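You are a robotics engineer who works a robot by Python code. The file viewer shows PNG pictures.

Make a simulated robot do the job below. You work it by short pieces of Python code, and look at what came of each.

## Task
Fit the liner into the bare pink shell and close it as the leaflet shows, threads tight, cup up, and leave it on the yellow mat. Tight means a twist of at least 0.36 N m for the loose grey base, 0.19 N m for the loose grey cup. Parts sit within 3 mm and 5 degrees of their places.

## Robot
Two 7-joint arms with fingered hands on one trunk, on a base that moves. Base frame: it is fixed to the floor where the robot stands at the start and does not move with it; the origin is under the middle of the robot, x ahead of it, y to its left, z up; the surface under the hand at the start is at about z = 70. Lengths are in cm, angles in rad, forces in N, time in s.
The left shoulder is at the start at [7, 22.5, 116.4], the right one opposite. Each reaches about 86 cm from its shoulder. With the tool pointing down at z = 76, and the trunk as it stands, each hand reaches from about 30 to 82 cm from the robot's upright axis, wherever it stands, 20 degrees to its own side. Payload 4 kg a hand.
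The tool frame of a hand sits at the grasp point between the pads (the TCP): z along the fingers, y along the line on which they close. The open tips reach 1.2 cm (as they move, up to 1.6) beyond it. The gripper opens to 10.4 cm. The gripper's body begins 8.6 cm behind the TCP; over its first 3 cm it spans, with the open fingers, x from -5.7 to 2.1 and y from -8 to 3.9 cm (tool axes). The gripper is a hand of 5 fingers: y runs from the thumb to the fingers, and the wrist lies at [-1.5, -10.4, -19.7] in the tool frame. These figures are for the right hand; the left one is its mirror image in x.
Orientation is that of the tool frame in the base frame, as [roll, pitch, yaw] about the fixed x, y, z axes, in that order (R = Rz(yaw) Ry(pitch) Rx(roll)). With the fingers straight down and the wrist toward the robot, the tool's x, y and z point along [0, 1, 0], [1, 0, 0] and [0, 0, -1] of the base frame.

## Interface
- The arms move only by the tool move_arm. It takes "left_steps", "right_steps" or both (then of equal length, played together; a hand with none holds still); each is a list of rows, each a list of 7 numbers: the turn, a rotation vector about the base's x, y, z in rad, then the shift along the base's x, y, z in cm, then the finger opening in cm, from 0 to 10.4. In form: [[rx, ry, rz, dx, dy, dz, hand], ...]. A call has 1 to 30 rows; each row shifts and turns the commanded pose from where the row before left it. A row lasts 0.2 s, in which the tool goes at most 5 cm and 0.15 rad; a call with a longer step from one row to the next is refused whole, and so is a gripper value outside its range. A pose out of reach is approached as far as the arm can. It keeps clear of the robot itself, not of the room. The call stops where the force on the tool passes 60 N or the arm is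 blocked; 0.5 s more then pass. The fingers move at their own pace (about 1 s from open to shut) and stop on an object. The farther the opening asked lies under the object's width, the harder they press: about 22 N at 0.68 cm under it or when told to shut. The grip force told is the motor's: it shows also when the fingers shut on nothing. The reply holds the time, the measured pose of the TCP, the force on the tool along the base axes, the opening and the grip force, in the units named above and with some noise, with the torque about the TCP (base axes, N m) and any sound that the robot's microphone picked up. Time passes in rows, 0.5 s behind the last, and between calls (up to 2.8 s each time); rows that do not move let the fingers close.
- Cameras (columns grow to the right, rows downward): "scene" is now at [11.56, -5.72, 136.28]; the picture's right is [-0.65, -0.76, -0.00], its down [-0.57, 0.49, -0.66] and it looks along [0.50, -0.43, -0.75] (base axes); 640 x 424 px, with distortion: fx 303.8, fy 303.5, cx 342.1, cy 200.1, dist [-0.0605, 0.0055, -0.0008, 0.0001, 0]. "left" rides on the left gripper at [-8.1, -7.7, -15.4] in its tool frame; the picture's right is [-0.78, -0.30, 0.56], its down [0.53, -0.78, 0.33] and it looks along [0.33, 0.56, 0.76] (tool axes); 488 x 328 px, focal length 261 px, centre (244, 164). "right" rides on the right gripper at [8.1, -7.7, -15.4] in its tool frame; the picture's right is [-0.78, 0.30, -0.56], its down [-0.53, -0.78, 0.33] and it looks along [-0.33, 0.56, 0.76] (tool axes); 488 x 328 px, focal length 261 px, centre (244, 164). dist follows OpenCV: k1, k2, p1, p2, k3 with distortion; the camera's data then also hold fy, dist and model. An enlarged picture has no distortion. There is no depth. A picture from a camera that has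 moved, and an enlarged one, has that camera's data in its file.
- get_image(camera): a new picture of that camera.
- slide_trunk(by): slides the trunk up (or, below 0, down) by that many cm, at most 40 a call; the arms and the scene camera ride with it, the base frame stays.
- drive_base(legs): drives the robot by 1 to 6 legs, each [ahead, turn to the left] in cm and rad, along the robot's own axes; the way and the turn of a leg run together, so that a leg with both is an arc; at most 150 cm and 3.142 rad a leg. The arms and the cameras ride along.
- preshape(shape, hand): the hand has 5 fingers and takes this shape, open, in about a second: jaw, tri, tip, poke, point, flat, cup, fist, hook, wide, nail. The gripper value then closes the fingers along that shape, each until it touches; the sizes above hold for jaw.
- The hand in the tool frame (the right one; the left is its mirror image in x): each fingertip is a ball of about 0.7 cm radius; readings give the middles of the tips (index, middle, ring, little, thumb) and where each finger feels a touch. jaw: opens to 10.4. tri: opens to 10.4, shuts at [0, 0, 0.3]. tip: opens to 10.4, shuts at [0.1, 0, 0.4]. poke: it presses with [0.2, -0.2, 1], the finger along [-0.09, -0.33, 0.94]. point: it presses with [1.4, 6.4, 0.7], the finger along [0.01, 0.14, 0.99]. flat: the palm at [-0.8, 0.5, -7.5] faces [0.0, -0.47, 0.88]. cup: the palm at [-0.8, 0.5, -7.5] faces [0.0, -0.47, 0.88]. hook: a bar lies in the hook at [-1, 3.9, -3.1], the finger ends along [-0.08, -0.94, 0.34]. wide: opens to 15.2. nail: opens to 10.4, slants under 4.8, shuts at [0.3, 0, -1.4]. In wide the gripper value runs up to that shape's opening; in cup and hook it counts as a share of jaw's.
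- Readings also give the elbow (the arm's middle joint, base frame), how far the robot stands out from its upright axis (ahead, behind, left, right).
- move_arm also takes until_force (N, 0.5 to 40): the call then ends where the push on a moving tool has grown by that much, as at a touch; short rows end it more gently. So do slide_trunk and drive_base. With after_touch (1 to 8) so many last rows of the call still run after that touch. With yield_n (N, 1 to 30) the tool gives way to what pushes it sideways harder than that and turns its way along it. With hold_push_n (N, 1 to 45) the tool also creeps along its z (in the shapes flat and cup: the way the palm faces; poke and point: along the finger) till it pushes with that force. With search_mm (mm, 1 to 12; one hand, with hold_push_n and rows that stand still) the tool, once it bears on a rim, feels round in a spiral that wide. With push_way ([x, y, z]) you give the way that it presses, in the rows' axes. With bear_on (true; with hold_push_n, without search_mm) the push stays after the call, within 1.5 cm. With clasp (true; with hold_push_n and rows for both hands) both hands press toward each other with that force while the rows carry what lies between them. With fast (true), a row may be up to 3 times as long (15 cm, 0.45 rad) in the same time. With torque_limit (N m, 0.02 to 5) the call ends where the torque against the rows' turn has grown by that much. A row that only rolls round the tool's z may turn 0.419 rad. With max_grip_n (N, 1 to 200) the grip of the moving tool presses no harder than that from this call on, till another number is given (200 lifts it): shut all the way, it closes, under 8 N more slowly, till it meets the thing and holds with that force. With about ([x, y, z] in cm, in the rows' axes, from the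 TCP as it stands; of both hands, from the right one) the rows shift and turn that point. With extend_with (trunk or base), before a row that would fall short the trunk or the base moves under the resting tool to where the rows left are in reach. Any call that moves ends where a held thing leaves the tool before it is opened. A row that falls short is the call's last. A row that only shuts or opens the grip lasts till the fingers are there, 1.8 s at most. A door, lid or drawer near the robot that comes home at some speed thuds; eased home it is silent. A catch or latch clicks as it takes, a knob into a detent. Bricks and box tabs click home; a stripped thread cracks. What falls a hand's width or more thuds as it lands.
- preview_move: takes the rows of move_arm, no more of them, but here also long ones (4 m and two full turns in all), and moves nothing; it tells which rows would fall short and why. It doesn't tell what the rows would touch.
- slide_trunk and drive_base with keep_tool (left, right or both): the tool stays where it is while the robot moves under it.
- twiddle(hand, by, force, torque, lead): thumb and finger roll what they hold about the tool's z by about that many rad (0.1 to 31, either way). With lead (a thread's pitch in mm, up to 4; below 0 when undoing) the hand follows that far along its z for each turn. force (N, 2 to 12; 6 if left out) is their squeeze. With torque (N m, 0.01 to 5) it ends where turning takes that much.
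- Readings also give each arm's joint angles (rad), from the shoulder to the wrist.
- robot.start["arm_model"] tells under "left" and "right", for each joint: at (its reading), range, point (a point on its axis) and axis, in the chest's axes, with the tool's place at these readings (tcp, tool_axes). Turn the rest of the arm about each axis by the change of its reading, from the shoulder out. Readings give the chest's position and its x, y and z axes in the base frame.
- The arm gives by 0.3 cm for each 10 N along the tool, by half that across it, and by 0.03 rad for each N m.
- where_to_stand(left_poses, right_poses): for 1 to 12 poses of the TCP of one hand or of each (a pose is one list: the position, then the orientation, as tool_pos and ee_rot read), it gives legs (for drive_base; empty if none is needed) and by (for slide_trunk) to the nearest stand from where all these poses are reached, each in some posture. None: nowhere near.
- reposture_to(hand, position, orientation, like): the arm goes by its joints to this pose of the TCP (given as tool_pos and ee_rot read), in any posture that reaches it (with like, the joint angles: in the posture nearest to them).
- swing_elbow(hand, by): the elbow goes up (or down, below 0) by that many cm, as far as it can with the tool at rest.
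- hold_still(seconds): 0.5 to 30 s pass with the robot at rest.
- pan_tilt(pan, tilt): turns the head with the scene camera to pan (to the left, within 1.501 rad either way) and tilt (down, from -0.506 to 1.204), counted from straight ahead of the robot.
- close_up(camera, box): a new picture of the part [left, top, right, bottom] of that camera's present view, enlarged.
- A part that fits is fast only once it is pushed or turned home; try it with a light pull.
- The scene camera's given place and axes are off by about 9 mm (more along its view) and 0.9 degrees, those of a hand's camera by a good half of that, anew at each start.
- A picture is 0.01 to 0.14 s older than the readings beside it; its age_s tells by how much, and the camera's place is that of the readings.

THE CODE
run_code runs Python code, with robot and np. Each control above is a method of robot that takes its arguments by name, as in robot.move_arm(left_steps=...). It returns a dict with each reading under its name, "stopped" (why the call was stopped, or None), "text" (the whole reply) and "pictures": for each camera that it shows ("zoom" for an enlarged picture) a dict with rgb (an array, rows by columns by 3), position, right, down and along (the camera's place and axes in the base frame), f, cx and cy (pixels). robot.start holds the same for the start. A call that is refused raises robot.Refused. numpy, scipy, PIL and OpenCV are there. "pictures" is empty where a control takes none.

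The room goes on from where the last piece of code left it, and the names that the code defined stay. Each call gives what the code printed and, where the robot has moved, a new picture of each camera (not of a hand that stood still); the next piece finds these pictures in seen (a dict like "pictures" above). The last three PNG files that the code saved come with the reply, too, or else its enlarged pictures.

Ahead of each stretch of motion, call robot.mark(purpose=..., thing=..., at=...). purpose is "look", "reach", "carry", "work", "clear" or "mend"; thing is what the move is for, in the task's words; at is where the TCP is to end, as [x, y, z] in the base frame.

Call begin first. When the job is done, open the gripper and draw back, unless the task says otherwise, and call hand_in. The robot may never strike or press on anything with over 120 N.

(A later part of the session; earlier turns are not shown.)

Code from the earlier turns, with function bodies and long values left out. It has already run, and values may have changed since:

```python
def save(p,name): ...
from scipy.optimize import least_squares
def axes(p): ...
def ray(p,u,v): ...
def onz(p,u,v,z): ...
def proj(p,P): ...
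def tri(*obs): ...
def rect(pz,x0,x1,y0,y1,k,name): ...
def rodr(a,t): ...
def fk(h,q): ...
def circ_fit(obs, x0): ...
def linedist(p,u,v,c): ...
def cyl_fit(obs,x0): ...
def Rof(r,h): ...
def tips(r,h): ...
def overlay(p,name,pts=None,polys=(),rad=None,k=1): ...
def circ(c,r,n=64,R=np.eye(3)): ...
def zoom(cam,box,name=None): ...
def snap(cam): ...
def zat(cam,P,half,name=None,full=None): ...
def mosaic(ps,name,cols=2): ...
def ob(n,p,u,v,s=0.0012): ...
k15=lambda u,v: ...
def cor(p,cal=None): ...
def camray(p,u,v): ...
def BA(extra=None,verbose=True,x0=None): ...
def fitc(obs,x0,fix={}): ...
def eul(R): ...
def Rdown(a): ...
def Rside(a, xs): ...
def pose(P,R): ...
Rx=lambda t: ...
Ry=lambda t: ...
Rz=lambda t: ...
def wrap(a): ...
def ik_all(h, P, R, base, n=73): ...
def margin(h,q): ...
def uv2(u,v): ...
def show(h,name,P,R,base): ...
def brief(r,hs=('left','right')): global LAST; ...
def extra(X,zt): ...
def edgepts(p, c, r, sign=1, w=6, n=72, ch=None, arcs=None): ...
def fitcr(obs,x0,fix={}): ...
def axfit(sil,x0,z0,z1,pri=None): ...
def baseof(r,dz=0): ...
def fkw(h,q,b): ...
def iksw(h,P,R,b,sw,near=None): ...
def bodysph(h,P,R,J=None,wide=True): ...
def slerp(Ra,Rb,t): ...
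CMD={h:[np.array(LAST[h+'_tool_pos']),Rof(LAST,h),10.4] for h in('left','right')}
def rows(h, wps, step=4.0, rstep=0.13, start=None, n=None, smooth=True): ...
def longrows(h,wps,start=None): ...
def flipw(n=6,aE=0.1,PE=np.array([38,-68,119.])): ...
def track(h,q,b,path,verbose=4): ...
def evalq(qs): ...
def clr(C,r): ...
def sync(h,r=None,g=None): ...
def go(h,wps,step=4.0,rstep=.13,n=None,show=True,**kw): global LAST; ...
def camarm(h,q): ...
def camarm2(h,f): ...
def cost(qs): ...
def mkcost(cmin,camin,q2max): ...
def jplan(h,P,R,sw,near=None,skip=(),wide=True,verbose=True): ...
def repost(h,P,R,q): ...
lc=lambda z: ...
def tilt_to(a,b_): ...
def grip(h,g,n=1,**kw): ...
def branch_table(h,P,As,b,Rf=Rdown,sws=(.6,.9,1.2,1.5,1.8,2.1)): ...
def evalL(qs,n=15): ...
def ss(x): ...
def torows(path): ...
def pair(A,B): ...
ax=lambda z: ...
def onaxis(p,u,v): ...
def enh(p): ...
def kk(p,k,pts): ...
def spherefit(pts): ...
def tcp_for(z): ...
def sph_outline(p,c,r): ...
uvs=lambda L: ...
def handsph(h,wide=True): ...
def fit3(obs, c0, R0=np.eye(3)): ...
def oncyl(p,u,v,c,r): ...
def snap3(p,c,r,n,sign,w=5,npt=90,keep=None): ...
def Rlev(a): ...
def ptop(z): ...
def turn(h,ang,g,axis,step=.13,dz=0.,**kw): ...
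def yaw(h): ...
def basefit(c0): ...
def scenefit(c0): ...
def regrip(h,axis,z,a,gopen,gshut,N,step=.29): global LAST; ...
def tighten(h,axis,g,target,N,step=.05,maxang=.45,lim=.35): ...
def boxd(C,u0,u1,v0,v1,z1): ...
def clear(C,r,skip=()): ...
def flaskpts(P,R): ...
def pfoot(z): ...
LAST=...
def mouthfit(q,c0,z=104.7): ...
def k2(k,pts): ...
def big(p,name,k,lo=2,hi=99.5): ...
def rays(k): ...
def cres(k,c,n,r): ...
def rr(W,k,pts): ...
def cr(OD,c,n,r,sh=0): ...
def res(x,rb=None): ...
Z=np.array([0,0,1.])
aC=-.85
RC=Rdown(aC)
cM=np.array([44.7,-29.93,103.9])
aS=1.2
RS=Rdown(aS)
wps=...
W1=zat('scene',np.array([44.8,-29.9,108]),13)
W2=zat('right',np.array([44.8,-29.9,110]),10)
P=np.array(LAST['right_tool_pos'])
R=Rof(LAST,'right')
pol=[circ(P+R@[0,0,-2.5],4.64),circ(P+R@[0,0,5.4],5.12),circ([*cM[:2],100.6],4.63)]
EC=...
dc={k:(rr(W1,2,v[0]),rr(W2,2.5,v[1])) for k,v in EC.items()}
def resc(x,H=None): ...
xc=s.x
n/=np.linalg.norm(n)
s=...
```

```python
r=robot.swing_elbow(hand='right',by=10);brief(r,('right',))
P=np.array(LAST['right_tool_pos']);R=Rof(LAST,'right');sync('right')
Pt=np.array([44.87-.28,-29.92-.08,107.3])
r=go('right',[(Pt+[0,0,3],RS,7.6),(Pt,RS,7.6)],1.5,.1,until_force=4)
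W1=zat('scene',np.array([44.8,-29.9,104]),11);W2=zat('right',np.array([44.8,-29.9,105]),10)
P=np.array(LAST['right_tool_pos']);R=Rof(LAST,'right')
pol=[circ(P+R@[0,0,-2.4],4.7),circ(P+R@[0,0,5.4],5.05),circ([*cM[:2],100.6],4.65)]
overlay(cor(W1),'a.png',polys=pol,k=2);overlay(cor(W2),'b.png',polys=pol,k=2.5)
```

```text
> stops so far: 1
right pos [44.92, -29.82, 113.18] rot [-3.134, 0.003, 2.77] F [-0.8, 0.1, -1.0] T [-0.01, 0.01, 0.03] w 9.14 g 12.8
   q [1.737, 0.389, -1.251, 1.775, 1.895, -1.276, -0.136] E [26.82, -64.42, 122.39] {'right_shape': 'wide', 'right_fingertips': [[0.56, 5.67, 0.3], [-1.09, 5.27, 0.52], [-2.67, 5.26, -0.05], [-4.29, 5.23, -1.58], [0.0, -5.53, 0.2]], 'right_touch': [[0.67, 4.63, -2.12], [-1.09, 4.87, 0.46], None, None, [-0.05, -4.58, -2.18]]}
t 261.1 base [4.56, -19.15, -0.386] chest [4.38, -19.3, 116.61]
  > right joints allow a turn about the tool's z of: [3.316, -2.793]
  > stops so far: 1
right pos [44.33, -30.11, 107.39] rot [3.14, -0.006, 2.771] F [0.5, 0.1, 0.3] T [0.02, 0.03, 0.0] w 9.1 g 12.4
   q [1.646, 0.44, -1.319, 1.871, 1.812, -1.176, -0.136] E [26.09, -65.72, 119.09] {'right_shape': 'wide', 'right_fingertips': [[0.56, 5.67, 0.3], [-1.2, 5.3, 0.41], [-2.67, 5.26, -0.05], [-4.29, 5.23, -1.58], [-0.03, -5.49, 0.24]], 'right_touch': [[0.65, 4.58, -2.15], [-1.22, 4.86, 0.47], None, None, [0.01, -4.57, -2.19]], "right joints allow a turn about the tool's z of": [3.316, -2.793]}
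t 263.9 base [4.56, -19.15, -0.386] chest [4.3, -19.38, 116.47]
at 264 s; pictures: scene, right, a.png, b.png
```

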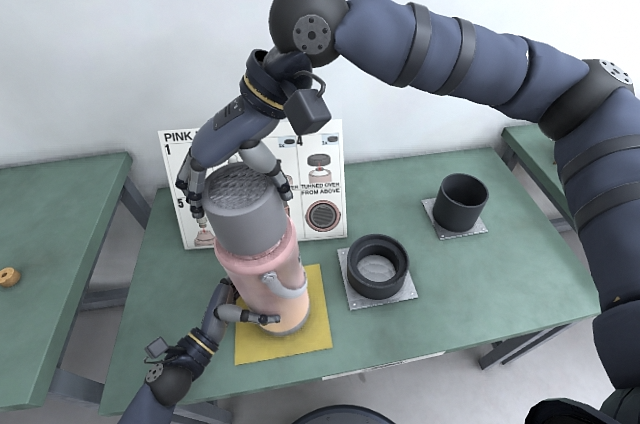

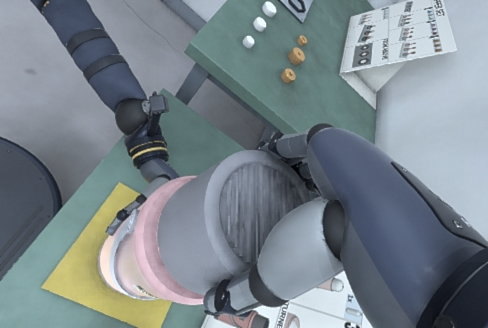

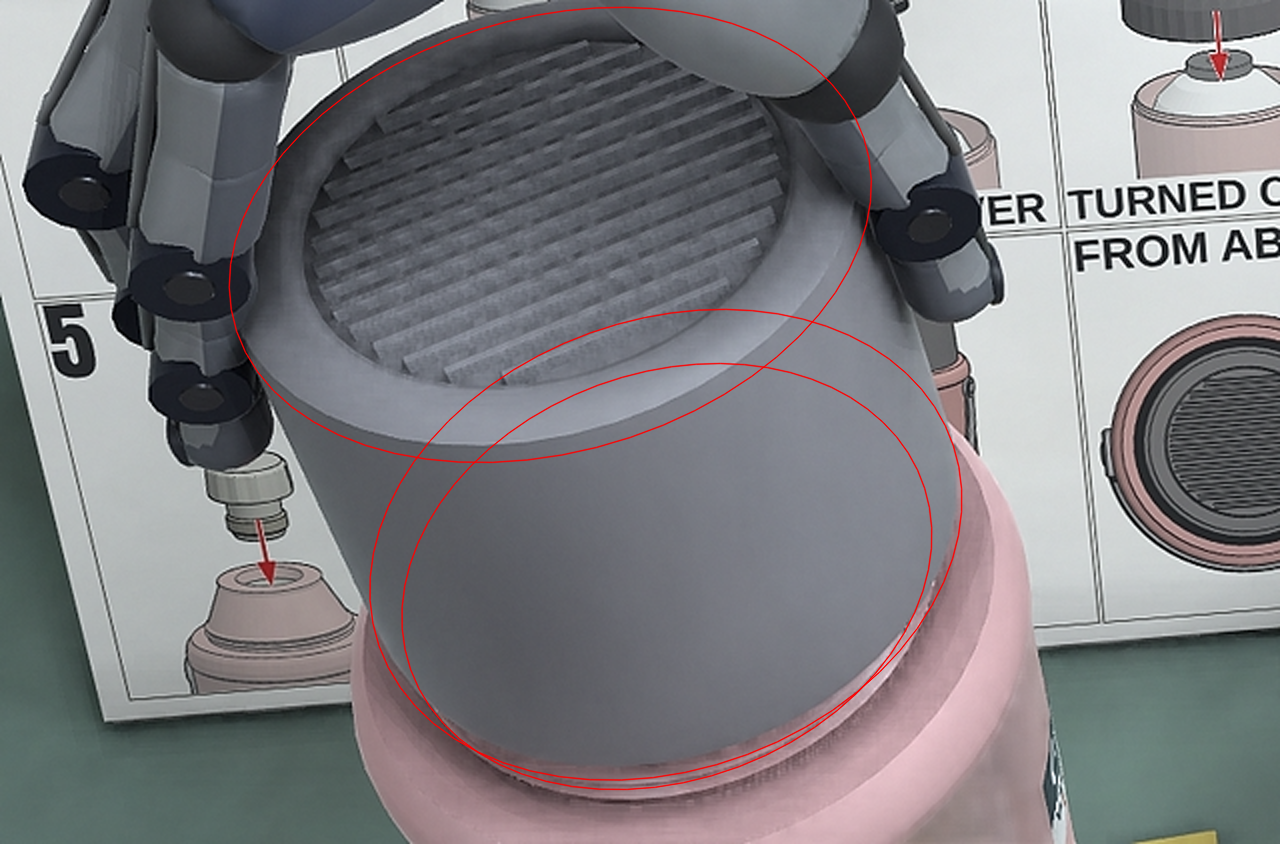

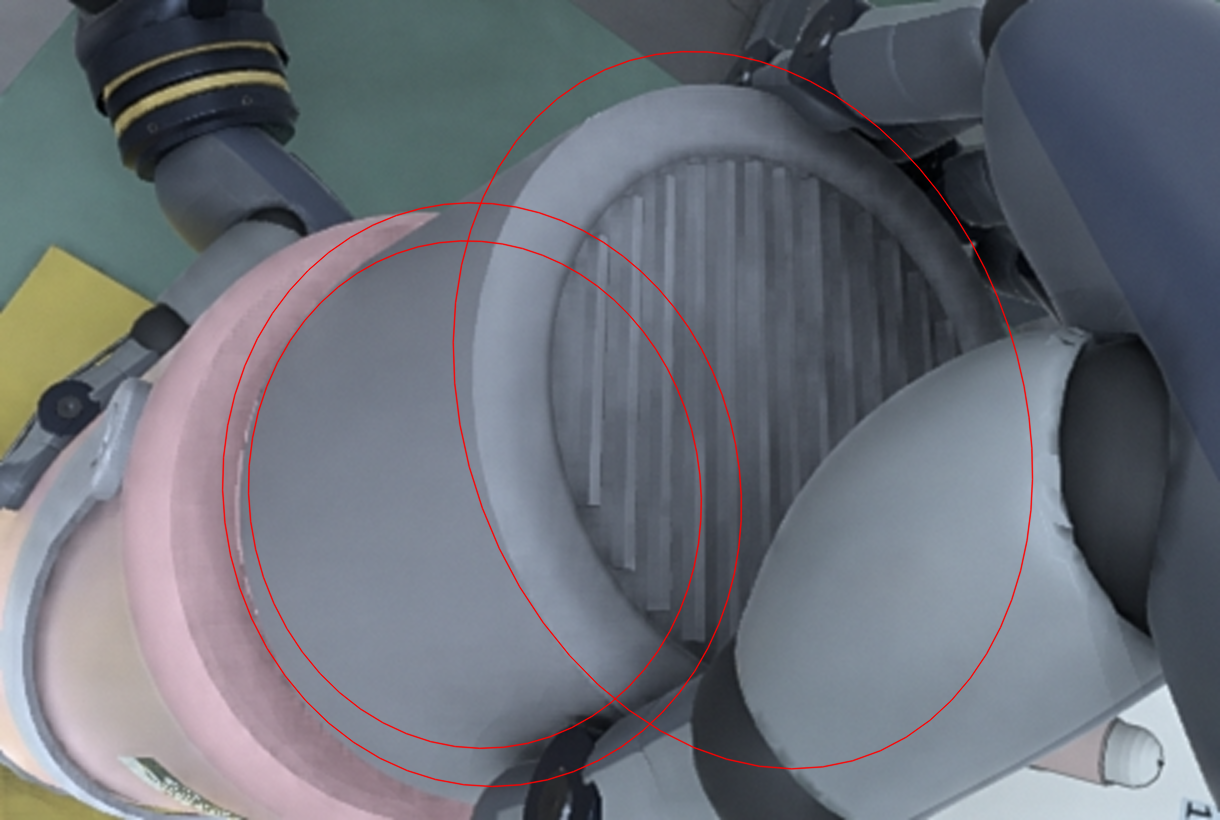

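```python
f1=[(378,630),(420,700),(490,750),(580,768),(680,760),(780,728),(870,665),(930,585),(955,505)]
f2=[(245,500),(255,410),(295,320),(360,255),(435,213),(255,595),(295,690),(360,757),(440,797)]
for z in(101.95,101.75):
    print('foot',z,fitcr([(W1,k2(2,f1))],[44.7,-30,z,5.05],{2:z}),fitcr([(W2,k2(2.5,f2))],[44.7,-30,z,5.05],{2:z}))
r1=[(305,250),(330,170),(400,95),(500,50),(600,38),(790,160),(770,245),(700,320),(600,372),(500,386),(410,372),(340,332)]
r2=[(550,380),(565,275),(610,200),(675,160),(740,155),(820,175),(900,240),(945,310),(560,480),(595,565),(650,630)]
print('rec',fitcr([(W1,k2(2,r1))],[44.7,-30,109.7,3.6],{2:109.7}),fitcr([(W2,k2(2.5,r2))],[44.7,-30,109.7,3.6],{2:109.7}))
s1=[(362,650),(400,745),(470,805),(995,540),(985,620),(930,720),(850,800)]
s2=[(170,520),(185,410),(235,310),(190,640),(250,750),(320,805)]
for z in(99.6,99.2):print('shoulder',fitcr([(W1,k2(2,s1))],[44.7,-30,z,5.5],{2:z}),fitcr([(W2,k2(2.5,s2))],[44.7,-30,z,5.5],{2:z}))
```

```text
foot 101.95 (array([ 44.5 , -30.11, 101.95,   4.99]), 0.014) (array([ 44.95, -30.29, 101.95,   5.33]), 0.027)
foot 101.75 (array([ 44.66, -30.13, 101.75,   5.02]), 0.014) (array([ 45.06, -30.25, 101.75,   5.38]), 0.027)
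rec (array([ 44.78, -30.19, 109.7 ,   3.63]), 0.032) (array([ 44.51, -30.49, 109.7 ,   3.61]), 0.015)
shoulder (array([ 44.82, -30.13,  99.6 ,   5.56]), 0.017) (array([ 45.18, -30.07,  99.6 ,   6.14]), 0.011)
shoulder (array([ 45.13, -30.17,  99.2 ,   5.62]), 0.017) (array([ 45.37, -29.99,  99.2 ,   6.25]), 0.012)
at 264 s; pictures: none, as the robot has not moved
```

```python
Pc=CMD['right'][0]
r=go('right',[(Pc+[.08,.03,-.6],RS,7.6),(Pc+[.08,.03,-2.6],RS,7.6)],.3,.1,until_force=3)
brief(r,('left',))
W1=zat('scene',np.array([44.8,-29.9,104]),11);W2=zat('right',np.array([44.8,-29.9,105]),10)
big(W1,'a.png',2);big(W2,'b.png',2.5)
```

```text
STOPPED: stopped in row 7 (right hand): the force on the tool changed by as much as was asked; the commanded pose now lies on the row's line, as far along as the tool got
  > right joints allow a turn about the tool's z of: [3.142, -2.793]
  > stops so far: 1
  > stopped in row 7 (right hand): the force on the tool changed by as much as was asked; the commanded pose now lies on the row's line, as far along as the tool got
right pos [44.38, -30.15, 105.97] rot [3.138, -0.006, 2.771] F [-0.9, 0.8, 0.4] T [0.08, -0.02, 0.02] w 9.1 g 12.1
   q [1.62, 0.443, -1.333, 1.88, 1.784, -1.159, -0.138] E [25.83, -65.91, 118.57] {'right_shape': 'wide', 'right_fingertips': [[0.56, 5.67, 0.3], [-1.1, 5.26, 0.31], [-2.67, 5.26, -0.05], [-4.29, 5.23, -1.58], [-0.04, -5.44, 0.21]], 'right_touch': [[0.75, 4.56, -2.06], [-1.18, 4.79, 0.57], None, None, [0.01, -4.57, -2.12]], "right joints allow a turn about the tool's z of": [3.142, -2.793]}
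t 265.8 base [4.56, -19.15, -0.386] chest [4.26, -19.38, 116.47]
STOPPED: stopped in row 7 (right hand): the force on the tool changed by as much as was asked; the commanded pose now lies on the row's line, as far along as the tool got
  > right joints allow a turn about the tool's z of: [3.142, -2.793]
  > stops so far: 1
  > stopped in row 7 (right hand): the force on the tool changed by as much as was asked; the commanded pose now lies on the row's line, as far along as the tool got
left pos [45.45, -29.46, 82.44] rot [1.421, 1.561, -0.371] F [0.6, -1.0, 0.1] T [0.03, -0.05, 0.0] w 11.06 g 18.3
   q [-0.293, 0.431, -0.326, 1.862, 2.246, -0.37, -0.41] E [18.11, 13.72, 86.89] {'left_shape': 'wide', 'left_fingertips': [[-0.56, 5.9, 0.16], [1.0, 6.0, 0.4], [2.7, 5.92, 0.03], [4.34, 5.81, -2.08], [-0.03, -6.78, -0.21]], 'left_touch': [[-0.6, 5.58, 0.43], [1.13, 5.5, 0.47], [2.73, 5.37, 0.17], None, [-0.12, -6.07, -0.57]]}
t 265.8 base [4.56, -19.15, -0.386] chest [4.26, -19.38, 116.47]
at 266 s; pictures: scene, right, a.png, b.png
```

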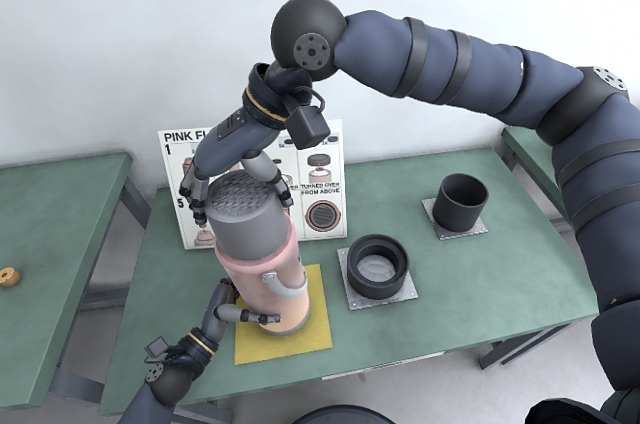

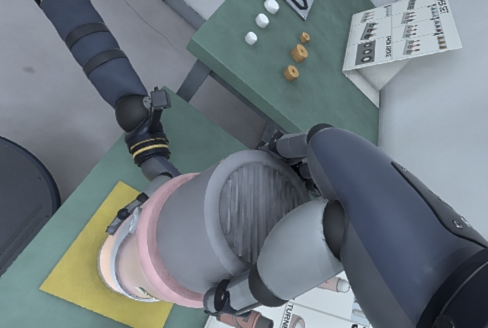

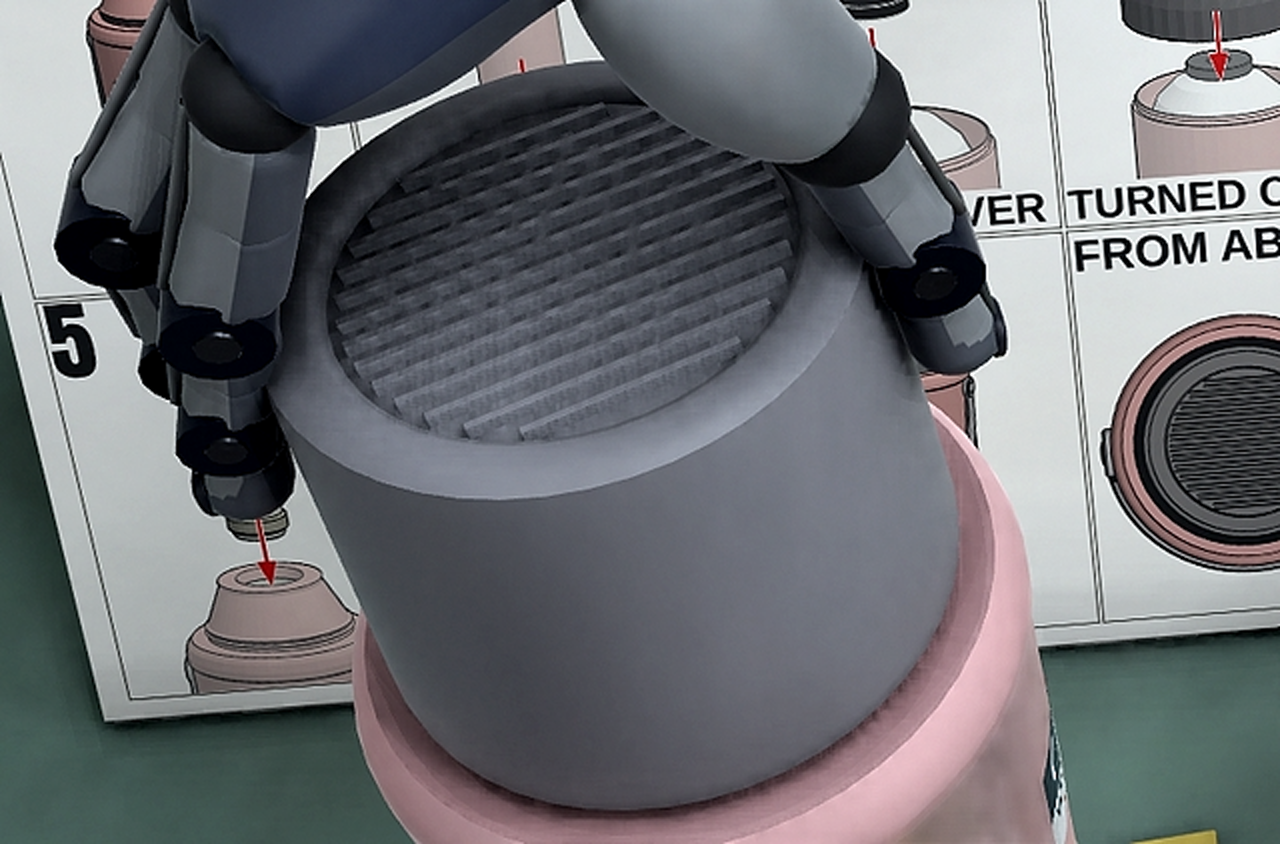

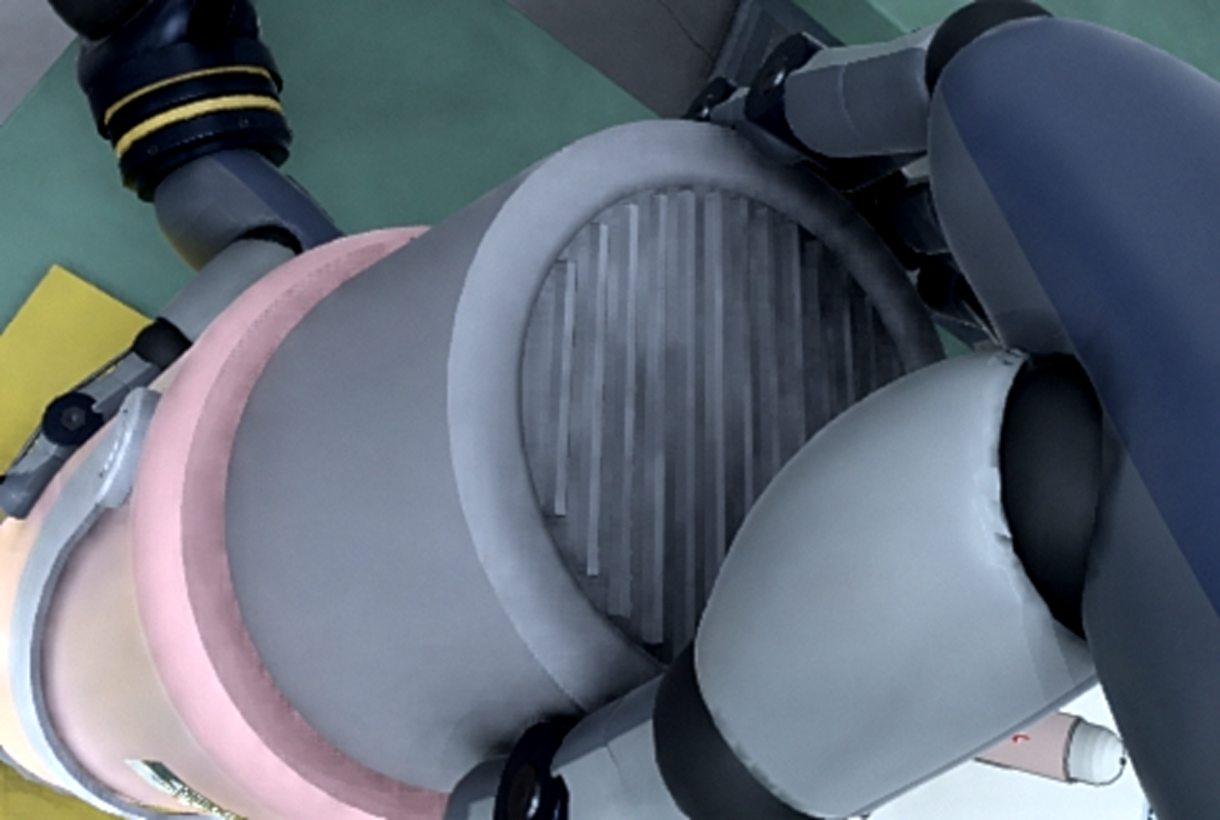

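```python
f1=[(400,690),(440,745),(510,790),(600,809),(700,800),(800,763),(880,703),(940,620),(958,545)]
f2=[(226,530),(237,435),(277,345),(340,283),(410,240),(238,620),(278,705),(340,762),(420,790)]
s1=[(365,650),(375,710),(420,785),(480,830),(996,545),(985,630),(945,720),(880,795),(820,835)]
s2=[(183,530),(197,425),(240,325),(310,265),(200,650),(255,745),(330,797)]
r1=[(328,305),(350,230),(420,155),(520,112),(620,100),(802,220),(785,300),(715,378),(615,428),(515,443),(425,428),(360,388)]
r2=[(521,400),(535,300),(580,228),(640,192),(700,185),(780,205),(860,270),(900,335),(530,495),(565,580),(620,645)]
for nm,a,b_,z,r_ in(('foot',f1,f2,100.4,5.03),('shoulder',s1,s2,99.6,5.56),('rec',r1,r2,108.25,3.62)):
    print(nm,fitcr([(W1,k2(2,a))],[44.7,-30,z,r_],{2:z}),fitcr([(W1,k2(2,a))],[44.7,-30,z,r_],{2:z,3:r_})[0],fitcr([(W2,k2(2.5,b_))],[44.7,-30,z,r_],{2:z,3:r_}))
```

```text
foot (array([ 44.74, -30.04, 100.4 ,   5.04]), 0.007) [ 44.73 -30.04 100.4    5.03] (array([ 44.8 , -30.36, 100.4 ,   5.03]), 0.053)
shoulder (array([ 44.81, -30.2 ,  99.6 ,   5.77]), 0.019) [ 44.61 -30.04  99.6    5.56] (array([ 44.7 , -30.26,  99.6 ,   5.56]), 0.025)
rec (array([ 44.91, -30.12, 108.25,   3.64]), 0.01) [ 44.9  -30.12 108.25   3.62] (array([ 44.8 , -30.47, 108.25,   3.62]), 0.026)
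at 266 s; pictures: none, as the robot has not moved
```

```python
axC=np.array([44.75,-30.05])
robot.mark(purpose='work',thing='screw the grey cup onto the flask',at=[44.75,-30.05,105.0])
r=robot.move_arm(right_steps=[[0,0,0,-.02,.04,0,7.6]]*2+[[0,0,0,0,0,0,7.6]]*2,hold_push_n=3.5,push_way=[0,0,-1]);brief(r,('right',))
r=turn('right',-2.05,7.6,axC,step=.13,hold_push_n=3.5,push_way=[0,0,-1],torque_limit=.14)
W1=zat('scene',np.array([44.8,-29.9,104]),11);W2=zat('right',np.array([44.8,-29.9,105]),10)
big(W1,'a.png',2);big(W2,'b.png',2.5)
```

```text
> right joints allow a turn about the tool's z of: [3.142, -2.793]
  > stops so far: 1
right pos [44.48, -29.93, 105.94] rot [3.138, -0.005, 2.77] F [-1.1, 0.9, 4.3] T [0.09, -0.04, -0.01] w 9.08 g 11.8
   q [1.618, 0.443, -1.335, 1.883, 1.78, -1.155, -0.136] E [25.83, -65.91, 118.57] {'right_mean force': [-1.54, 1.2, 2.72], 'right_shape': 'wide', 'right_fingertips': [[0.56, 5.67, 0.3], [-1.1, 5.26, 0.31], [-2.67, 5.26, -0.05], [-4.29, 5.23, -1.58], [-0.01, -5.52, 0.16]], 'right_touch': [[0.71, 4.67, -2.05], [-1.25, 4.79, 0.57], None, None, [0.05, -4.64, -2.2]], "right joints allow a turn about the tool's z of": [3.142, -2.793]}
t 266.7 base [4.56, -19.15, -0.386] chest [4.32, -19.26, 116.3]
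  > right joints allow a turn about the tool's z of: [1.222, -4.712]
  > stops so far: 1
left pos [45.45, -29.44, 82.44] rot [1.443, 1.559, -0.349] F [1.4, -2.0, -0.3] T [0.01, -0.03, -0.01] w 11.06 g 17.9
   q [-0.291, 0.431, -0.326, 1.861, 2.244, -0.37, -0.412] E [18.11, 13.72, 86.89] {'left_shape': 'wide', 'left_fingertips': [[-0.56, 5.9, 0.16], [1.05, 6.03, 0.43], [2.81, 5.94, 0.07], [4.34, 5.81, -2.08], [-0.03, -6.78, -0.21]], 'left_touch': [[-0.61, 5.48, 0.48], [1.12, 5.42, 0.52], [2.66, 5.36, 0.27], None, [-0.15, -6.2, -0.71]]}
right pos [45.02, -29.88, 105.78] rot [3.132, -0.009, 0.721] F [-1.9, 2.2, 4.3] T [-0.08, 0.0, 0.0] w 9.4 g 12.3
   q [1.866, 0.026, -1.52, 1.89, 1.365, -1.962, 2.238] E [31.98, -53.91, 126.1] {'right_shape': 'wide', 'right_fingertips': [[0.64, 5.57, 0.3], [-1.07, 5.26, 0.45], [-2.67, 5.26, -0.05], [-4.29, 5.23, -1.58], [0.0, -5.84, 0.15]], 'right_touch': [[0.64, 4.6, -2.0], [-1.17, 4.75, 0.49], None, None, [-0.01, -4.67, -2.11]], "right joints allow a turn about the tool's z of": [1.222, -4.712]}
t 270.3 base [4.56, -19.15, -0.386] chest [4.23, -19.33, 116.32]
at 270 s; pictures: scene, right, a.png, b.png
```

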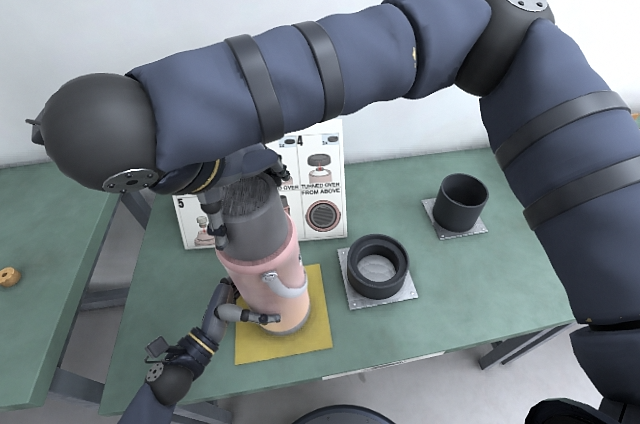

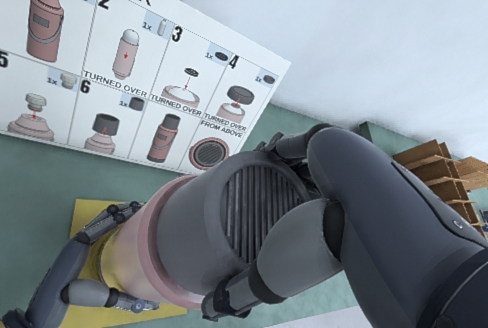

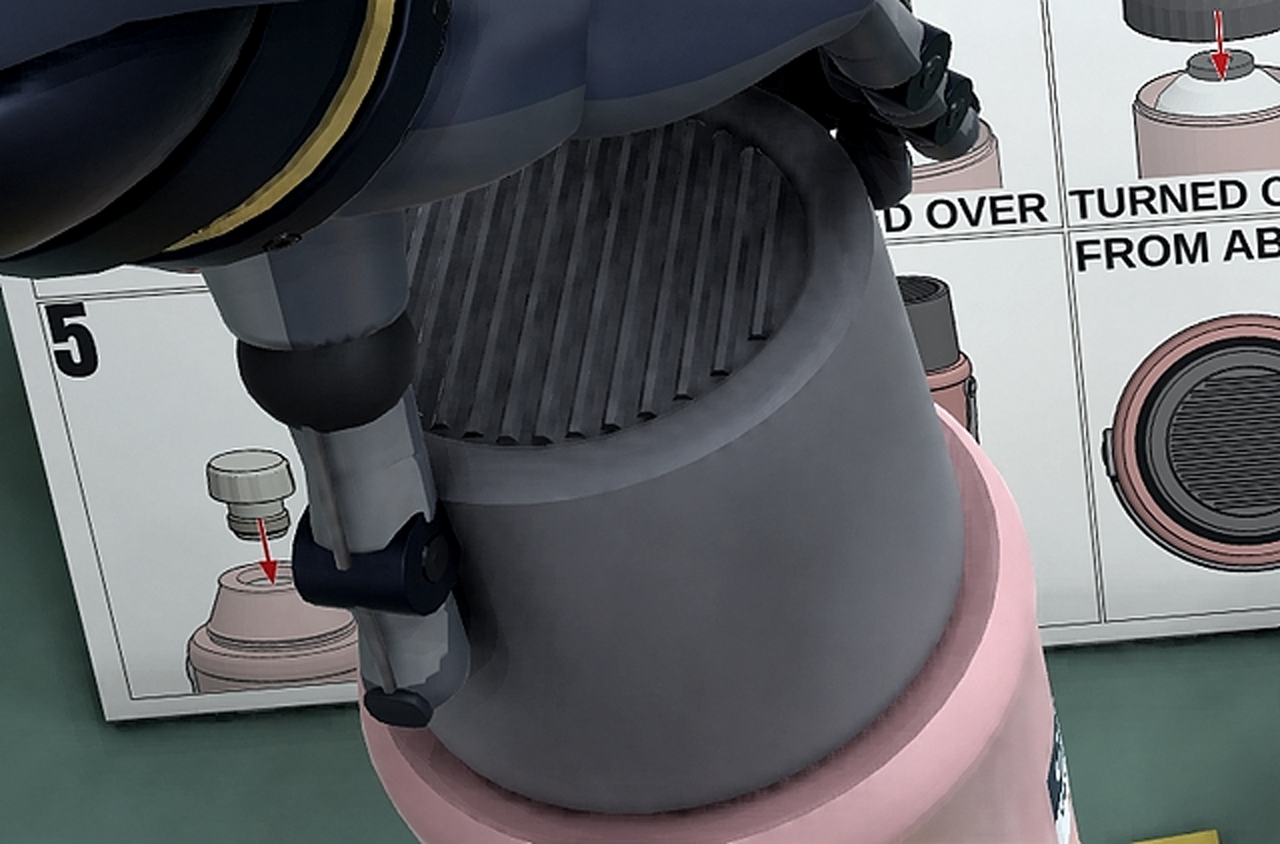

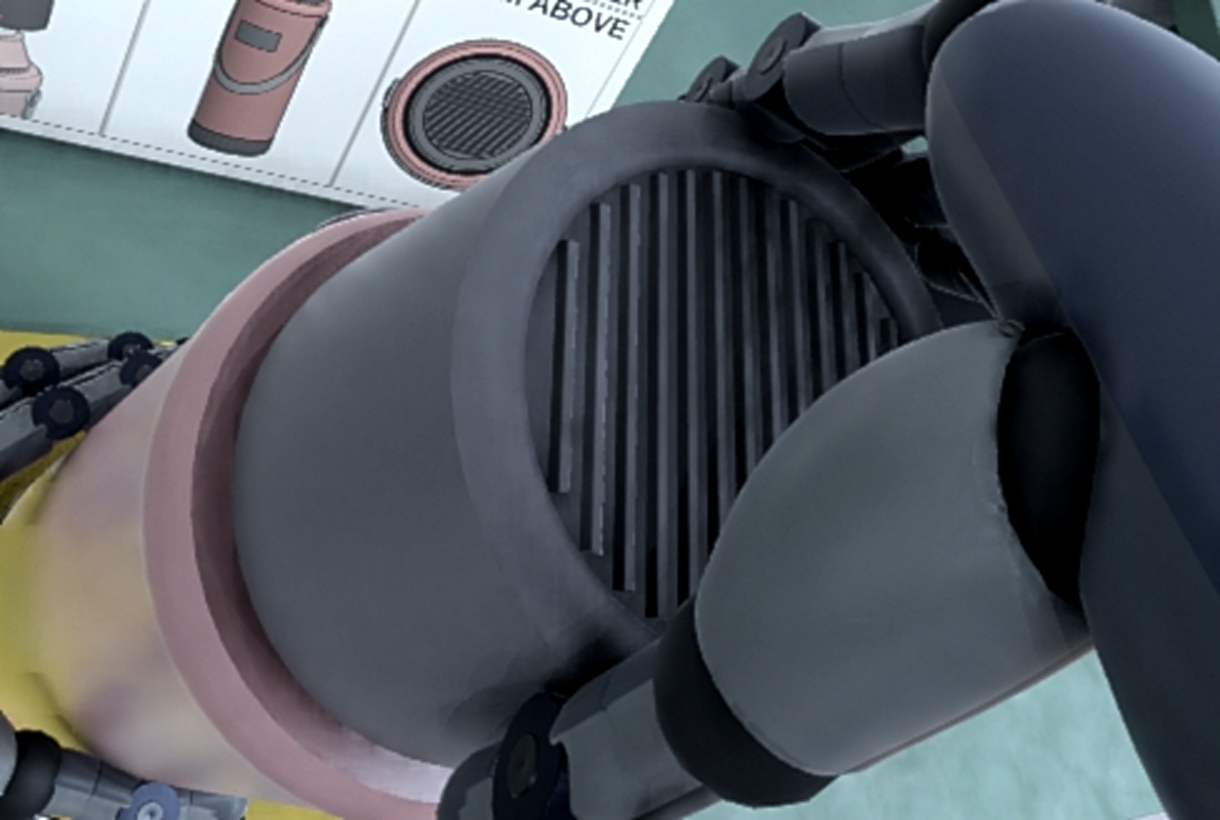

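```python
axC=np.array([44.66,-29.96])
r=regrip('right',axC,106.1,1.25,12.0,7.6,10)
r=turn('right',-2.05,7.6,axC,step=.13,hold_push_n=3,push_way=[0,0,-1],torque_limit=.14)
W1=zat('scene',np.array([44.8,-29.9,104]),11);big(W1,'a.png',2)
```

```text
regrip [44.62, -29.92, 106.1] w 9.29 g 10.0 T [0.01, 0.01, -0.04] [[0.7, 4.42, -1.87], [-0.91, 4.59, 0.41], None, None, [0.1, -4.84, -1.8]]
  > right joints allow a turn about the tool's z of: [1.222, -4.712]
  > stops so far: 1
left pos [45.41, -29.43, 82.45] rot [1.313, 1.557, -0.481] F [-2.4, 1.3, 0.6] T [-0.03, -0.09, -0.02] w 11.11 g 17.9
   q [-0.295, 0.429, -0.323, 1.861, 2.246, -0.377, -0.415] E [17.85, 13.41, 86.68] {'left_shape': 'wide', 'left_fingertips': [[-0.56, 5.9, 0.16], [1.05, 5.89, 0.46], [2.73, 5.73, 0.07], [4.34, 5.81, -2.08], [-0.04, -6.83, -0.37]], 'left_touch': [[-0.54, 5.42, 0.4], [1.07, 5.49, 0.58], [2.6, 5.29, 0.3], None, [-0.09, -6.21, -0.65]]}
right pos [44.72, -30.17, 106.06] rot [-3.139, 0.004, 0.767] F [2.2, -2.4, 3.4] T [0.01, -0.02, 0.04] w 9.21 g 9.7
   q [1.918, 0.047, -1.552, 1.906, 1.403, -1.895, 2.197] E [31.37, -54.31, 127.36] {'right_shape': 'wide', 'right_fingertips': [[0.53, 5.82, 0.21], [-1.19, 5.21, 0.45], [-2.67, 5.26, -0.05], [-4.23, 5.18, -1.64], [0.03, -5.73, 0.19]], 'right_touch': [[0.71, 4.39, -1.85], [-0.82, 4.61, 0.4], None, None, [0.12, -4.77, -1.71]], "right joints allow a turn about the tool's z of": [1.222, -4.712]}
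t 279.4 base [4.56, -19.15, -0.386] chest [4.3, -19.28, 116.29]
at 279 s; pictures: scene, a.png
```

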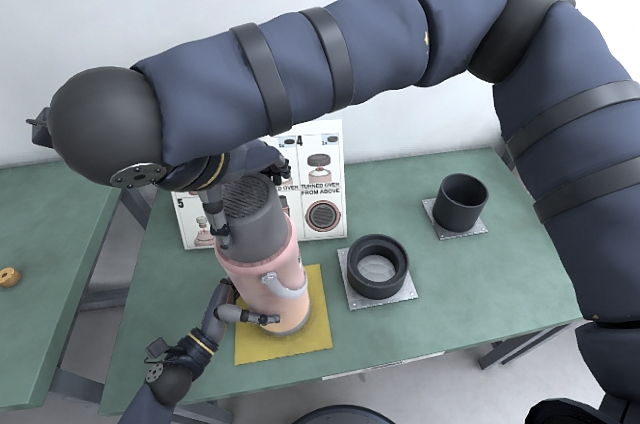

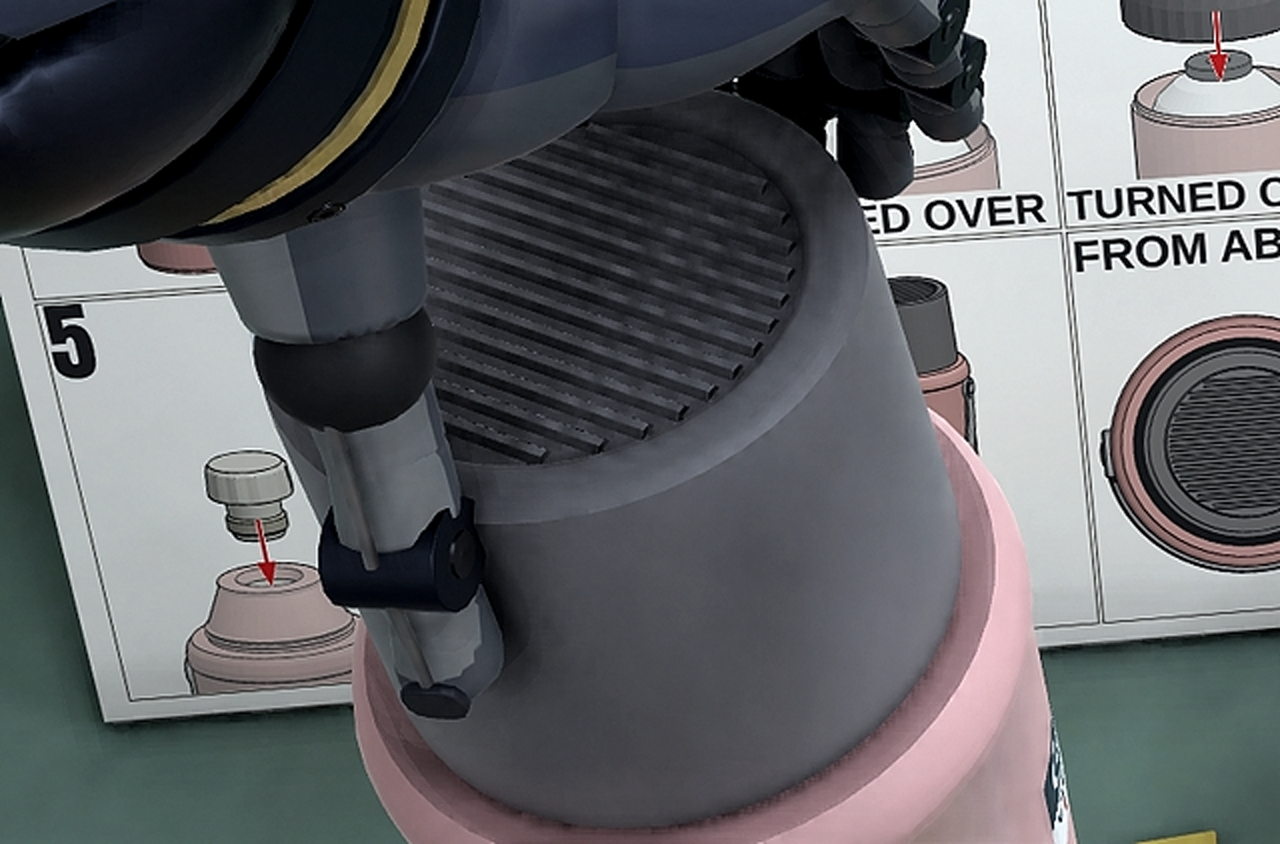

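```python
axC=np.array([44.72,-30.03])
r=regrip('right',axC,105.8,1.25,12.0,7.6,10)
r=turn('right',-2.05,7.6,axC,step=.12,hold_push_n=3,push_way=[0,0,-1],torque_limit=.13)
W1=zat('scene',np.array([44.8,-29.9,104]),11);big(W1,'a.png',2)
```

```text
regrip [44.74, -30.02, 105.71] w 8.92 g 9.3 T [0.0, -0.03, -0.01] [[0.53, 4.57, -2.13], [-0.91, 4.55, 0.47], None, None, [0.16, -4.75, -2.16]]
STOPPED: stopped in row 18 (right hand): the torque grew by the amount asked; the commanded pose is now the measured one
  > right joints allow a turn about the tool's z of: [1.396, -4.538]
  > stops so far: 1
  > stopped in row 18 (right hand): the torque grew by the amount asked; the commanded pose is now the measured one
left pos [45.43, -29.35, 82.46] rot [1.46, 1.558, -0.328] F [0.5, 2.3, 1.1] T [-0.04, -0.03, 0.04] w 11.11 g 17.4
   q [-0.295, 0.433, -0.323, 1.864, 2.246, -0.37, -0.412] E [18.03, 13.65, 86.59] {'left_shape': 'wide', 'left_fingertips': [[-0.56, 5.9, 0.16], [1.11, 5.82, 0.4], [2.73, 5.73, 0.07], [4.34, 5.81, -2.08], [0.0, -6.87, -0.33]], 'left_touch': [[-0.63, 5.41, 0.32], [1.1, 5.49, 0.64], [2.71, 5.32, 0.39], None, [-0.13, -6.2, -0.49]]}
right pos [44.68, -30.16, 105.71] rot [-3.135, -0.004, 0.902] F [0.4, -1.1, -0.2] T [0.01, 0.1, -0.08] w 9.8 g 9.9
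   q [1.888, 0.089, -1.532, 1.96, 1.34, -1.852, 2.086] E [30.81, -55.23, 126.66] {'right_shape': 'wide', 'right_fingertips': [[0.62, 5.57, 0.36], [-1.15, 5.03, 0.4], [-2.8, 4.4, 0.1], [-4.19, 4.51, -1.35], [0.27, -5.95, 0.17]], 'right_touch': [[0.55, 4.68, -1.98], [-0.99, 4.55, 0.39], [-2.55, 3.84, 0.07], None, [0.25, -4.72, -2.14]], "right joints allow a turn about the tool's z of": [1.396, -4.538]}
t 288.9 base [4.55, -19.15, -0.386] chest [4.34, -19.48, 116.38]
at 289 s; pictures: scene, right, a.png
```

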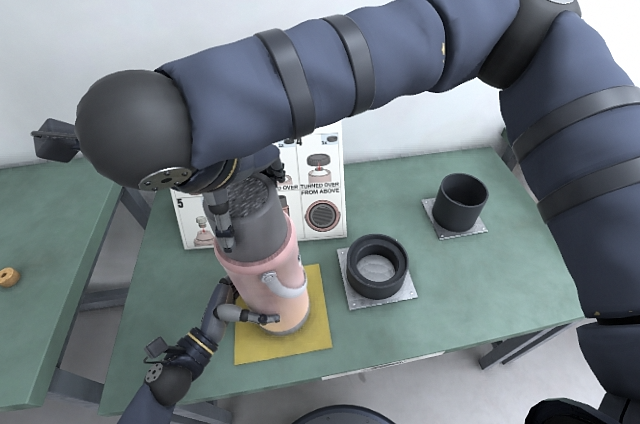

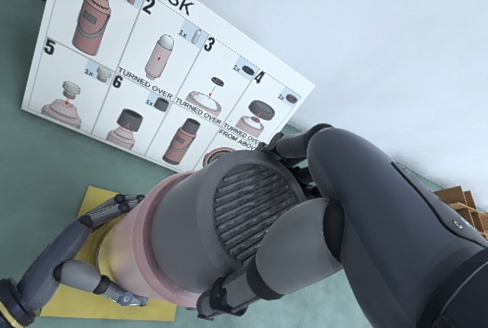

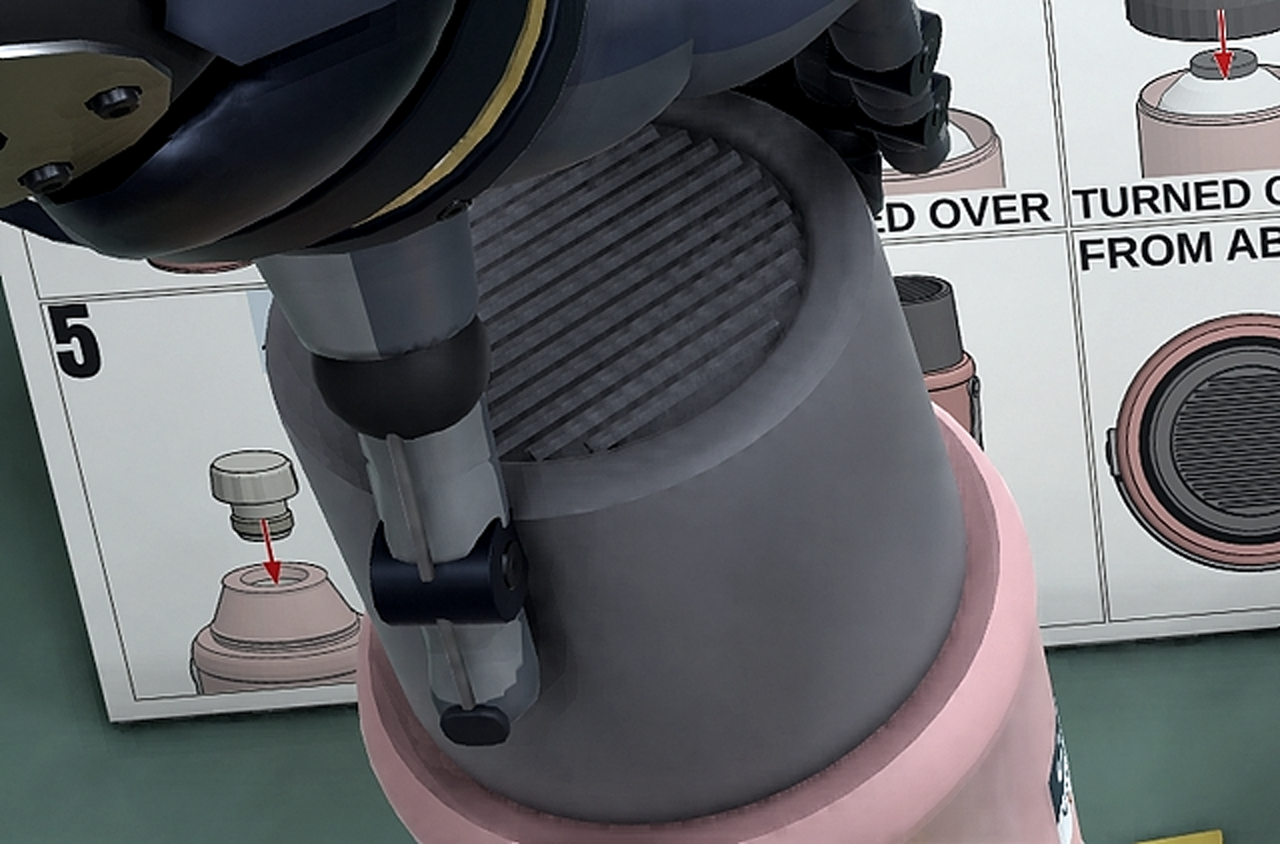

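```python
f1n=[(440,755),(490,795),(560,818),(640,824),(730,808),(820,768),(900,700),(950,620),(968,550)]
s1n=[(372,660),(385,730),(430,795),(490,838),(1000,545),(990,630),(950,718),(885,793),(825,835)]
r1n=[(808,250),(795,310),(750,375),(680,425),(600,453),(520,463),(795,185),(750,135),(690,112)]
c=fitcr([(W1,k2(2,s1n))],[44.7,-30,99.6,5.75],{2:99.6,3:5.75});print('shoulder',c)
print('foot',fitcr([(W1,k2(2,f1n))],[44.7,-30,100,5.04],{0:c[0][0],3:5.04}),fitcr([(W1,k2(2,f1n))],[44.7,-30,100,5.04],{2:100}))
print('rec',fitcr([(W1,k2(2,r1n))],[44.7,-30,108,3.63],{0:c[0][0],3:3.63}),fitcr([(W1,k2(2,r1n))],[44.7,-30,108,3.63],{2:107.85}))
W2=zat('right',np.array([44.8,-29.9,104]),10);big(W2,'b.png',2.5)
Zl=zat('right',np.array([44.8,-29.9,100.5])+4.9*(lambda d:d/np.linalg.norm(d))(np.r_[(W2['position']-np.r_[axC,0])[:2],0]),3);big(Zl,'a.png',2)
```

```text
shoulder (array([ 44.73, -30.21,  99.6 ,   5.75]), 0.031)
foot (array([ 44.73, -30.01,  99.98,   5.04]), 0.007) (array([ 44.79, -30.03, 100.  ,   5.11]), 0.017)
rec (array([ 44.73, -30.11, 107.96,   3.63]), 0.025) (array([ 45.09, -30.05, 107.85,   3.85]), 0.04)
at 289 s; pictures: b.png, a.png
```

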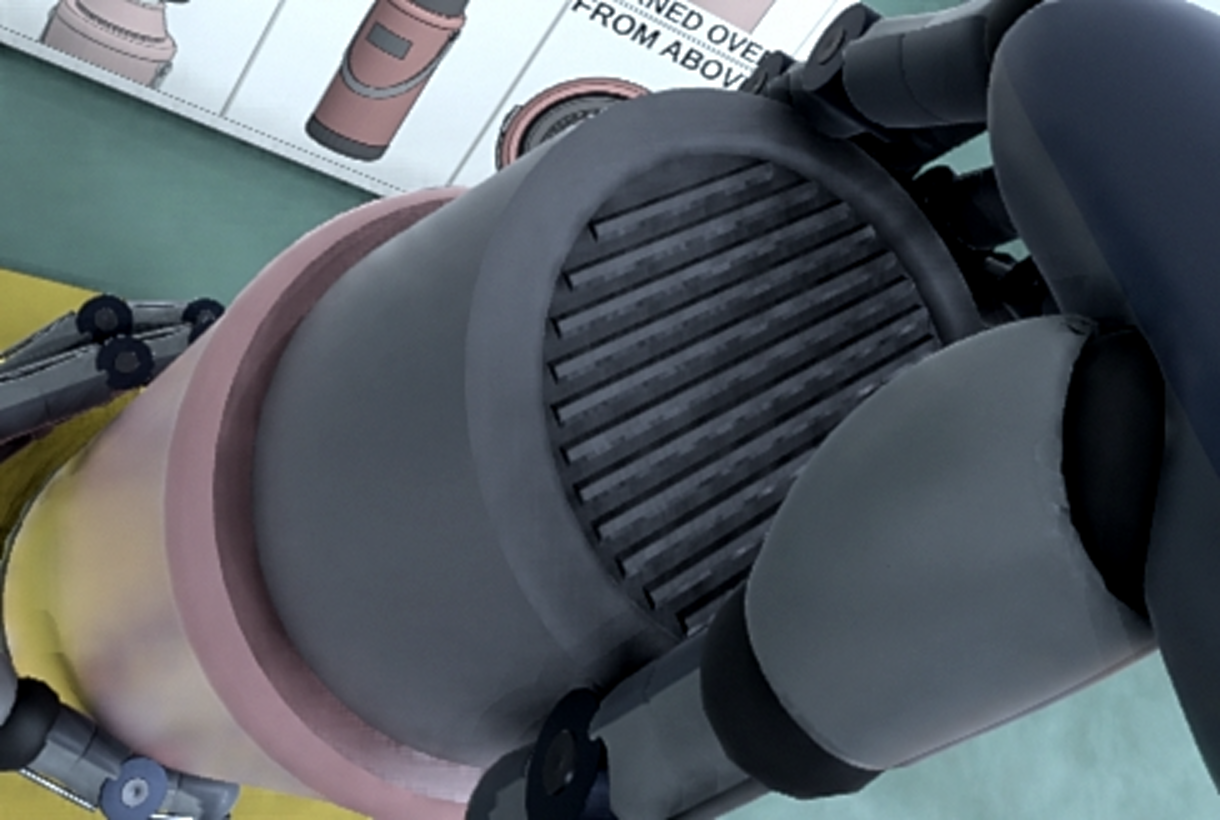

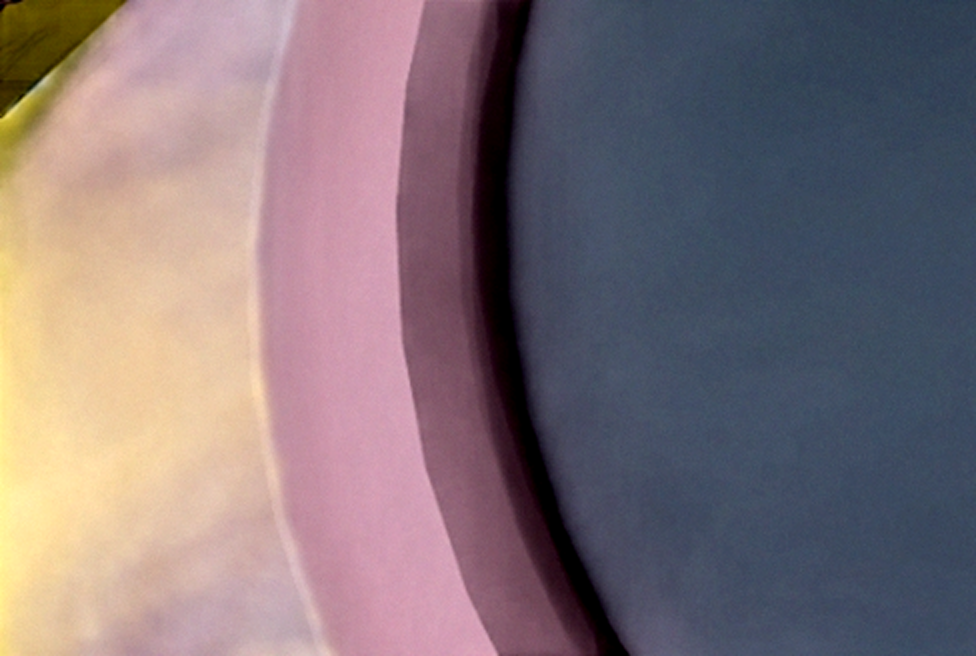

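```python
robot.mark(purpose='work',thing='tighten the grey cup',at=[44.72,-30.05,105.7])
Tz=tighten('right',axC,7.6,.26,14,step=.06,maxang=.29,lim=.3)
```

```text
0.06 yaw -0.724 Tz 0.15 F [ 1.   0.4 -0.4] other -0.13 g 13.9 None []
0.12 yaw -0.777 Tz 0.27 F [ 0.4 -0.8  0.9] other -0.19 g 13.8 None []
at 291 s; pictures: scene, right
```

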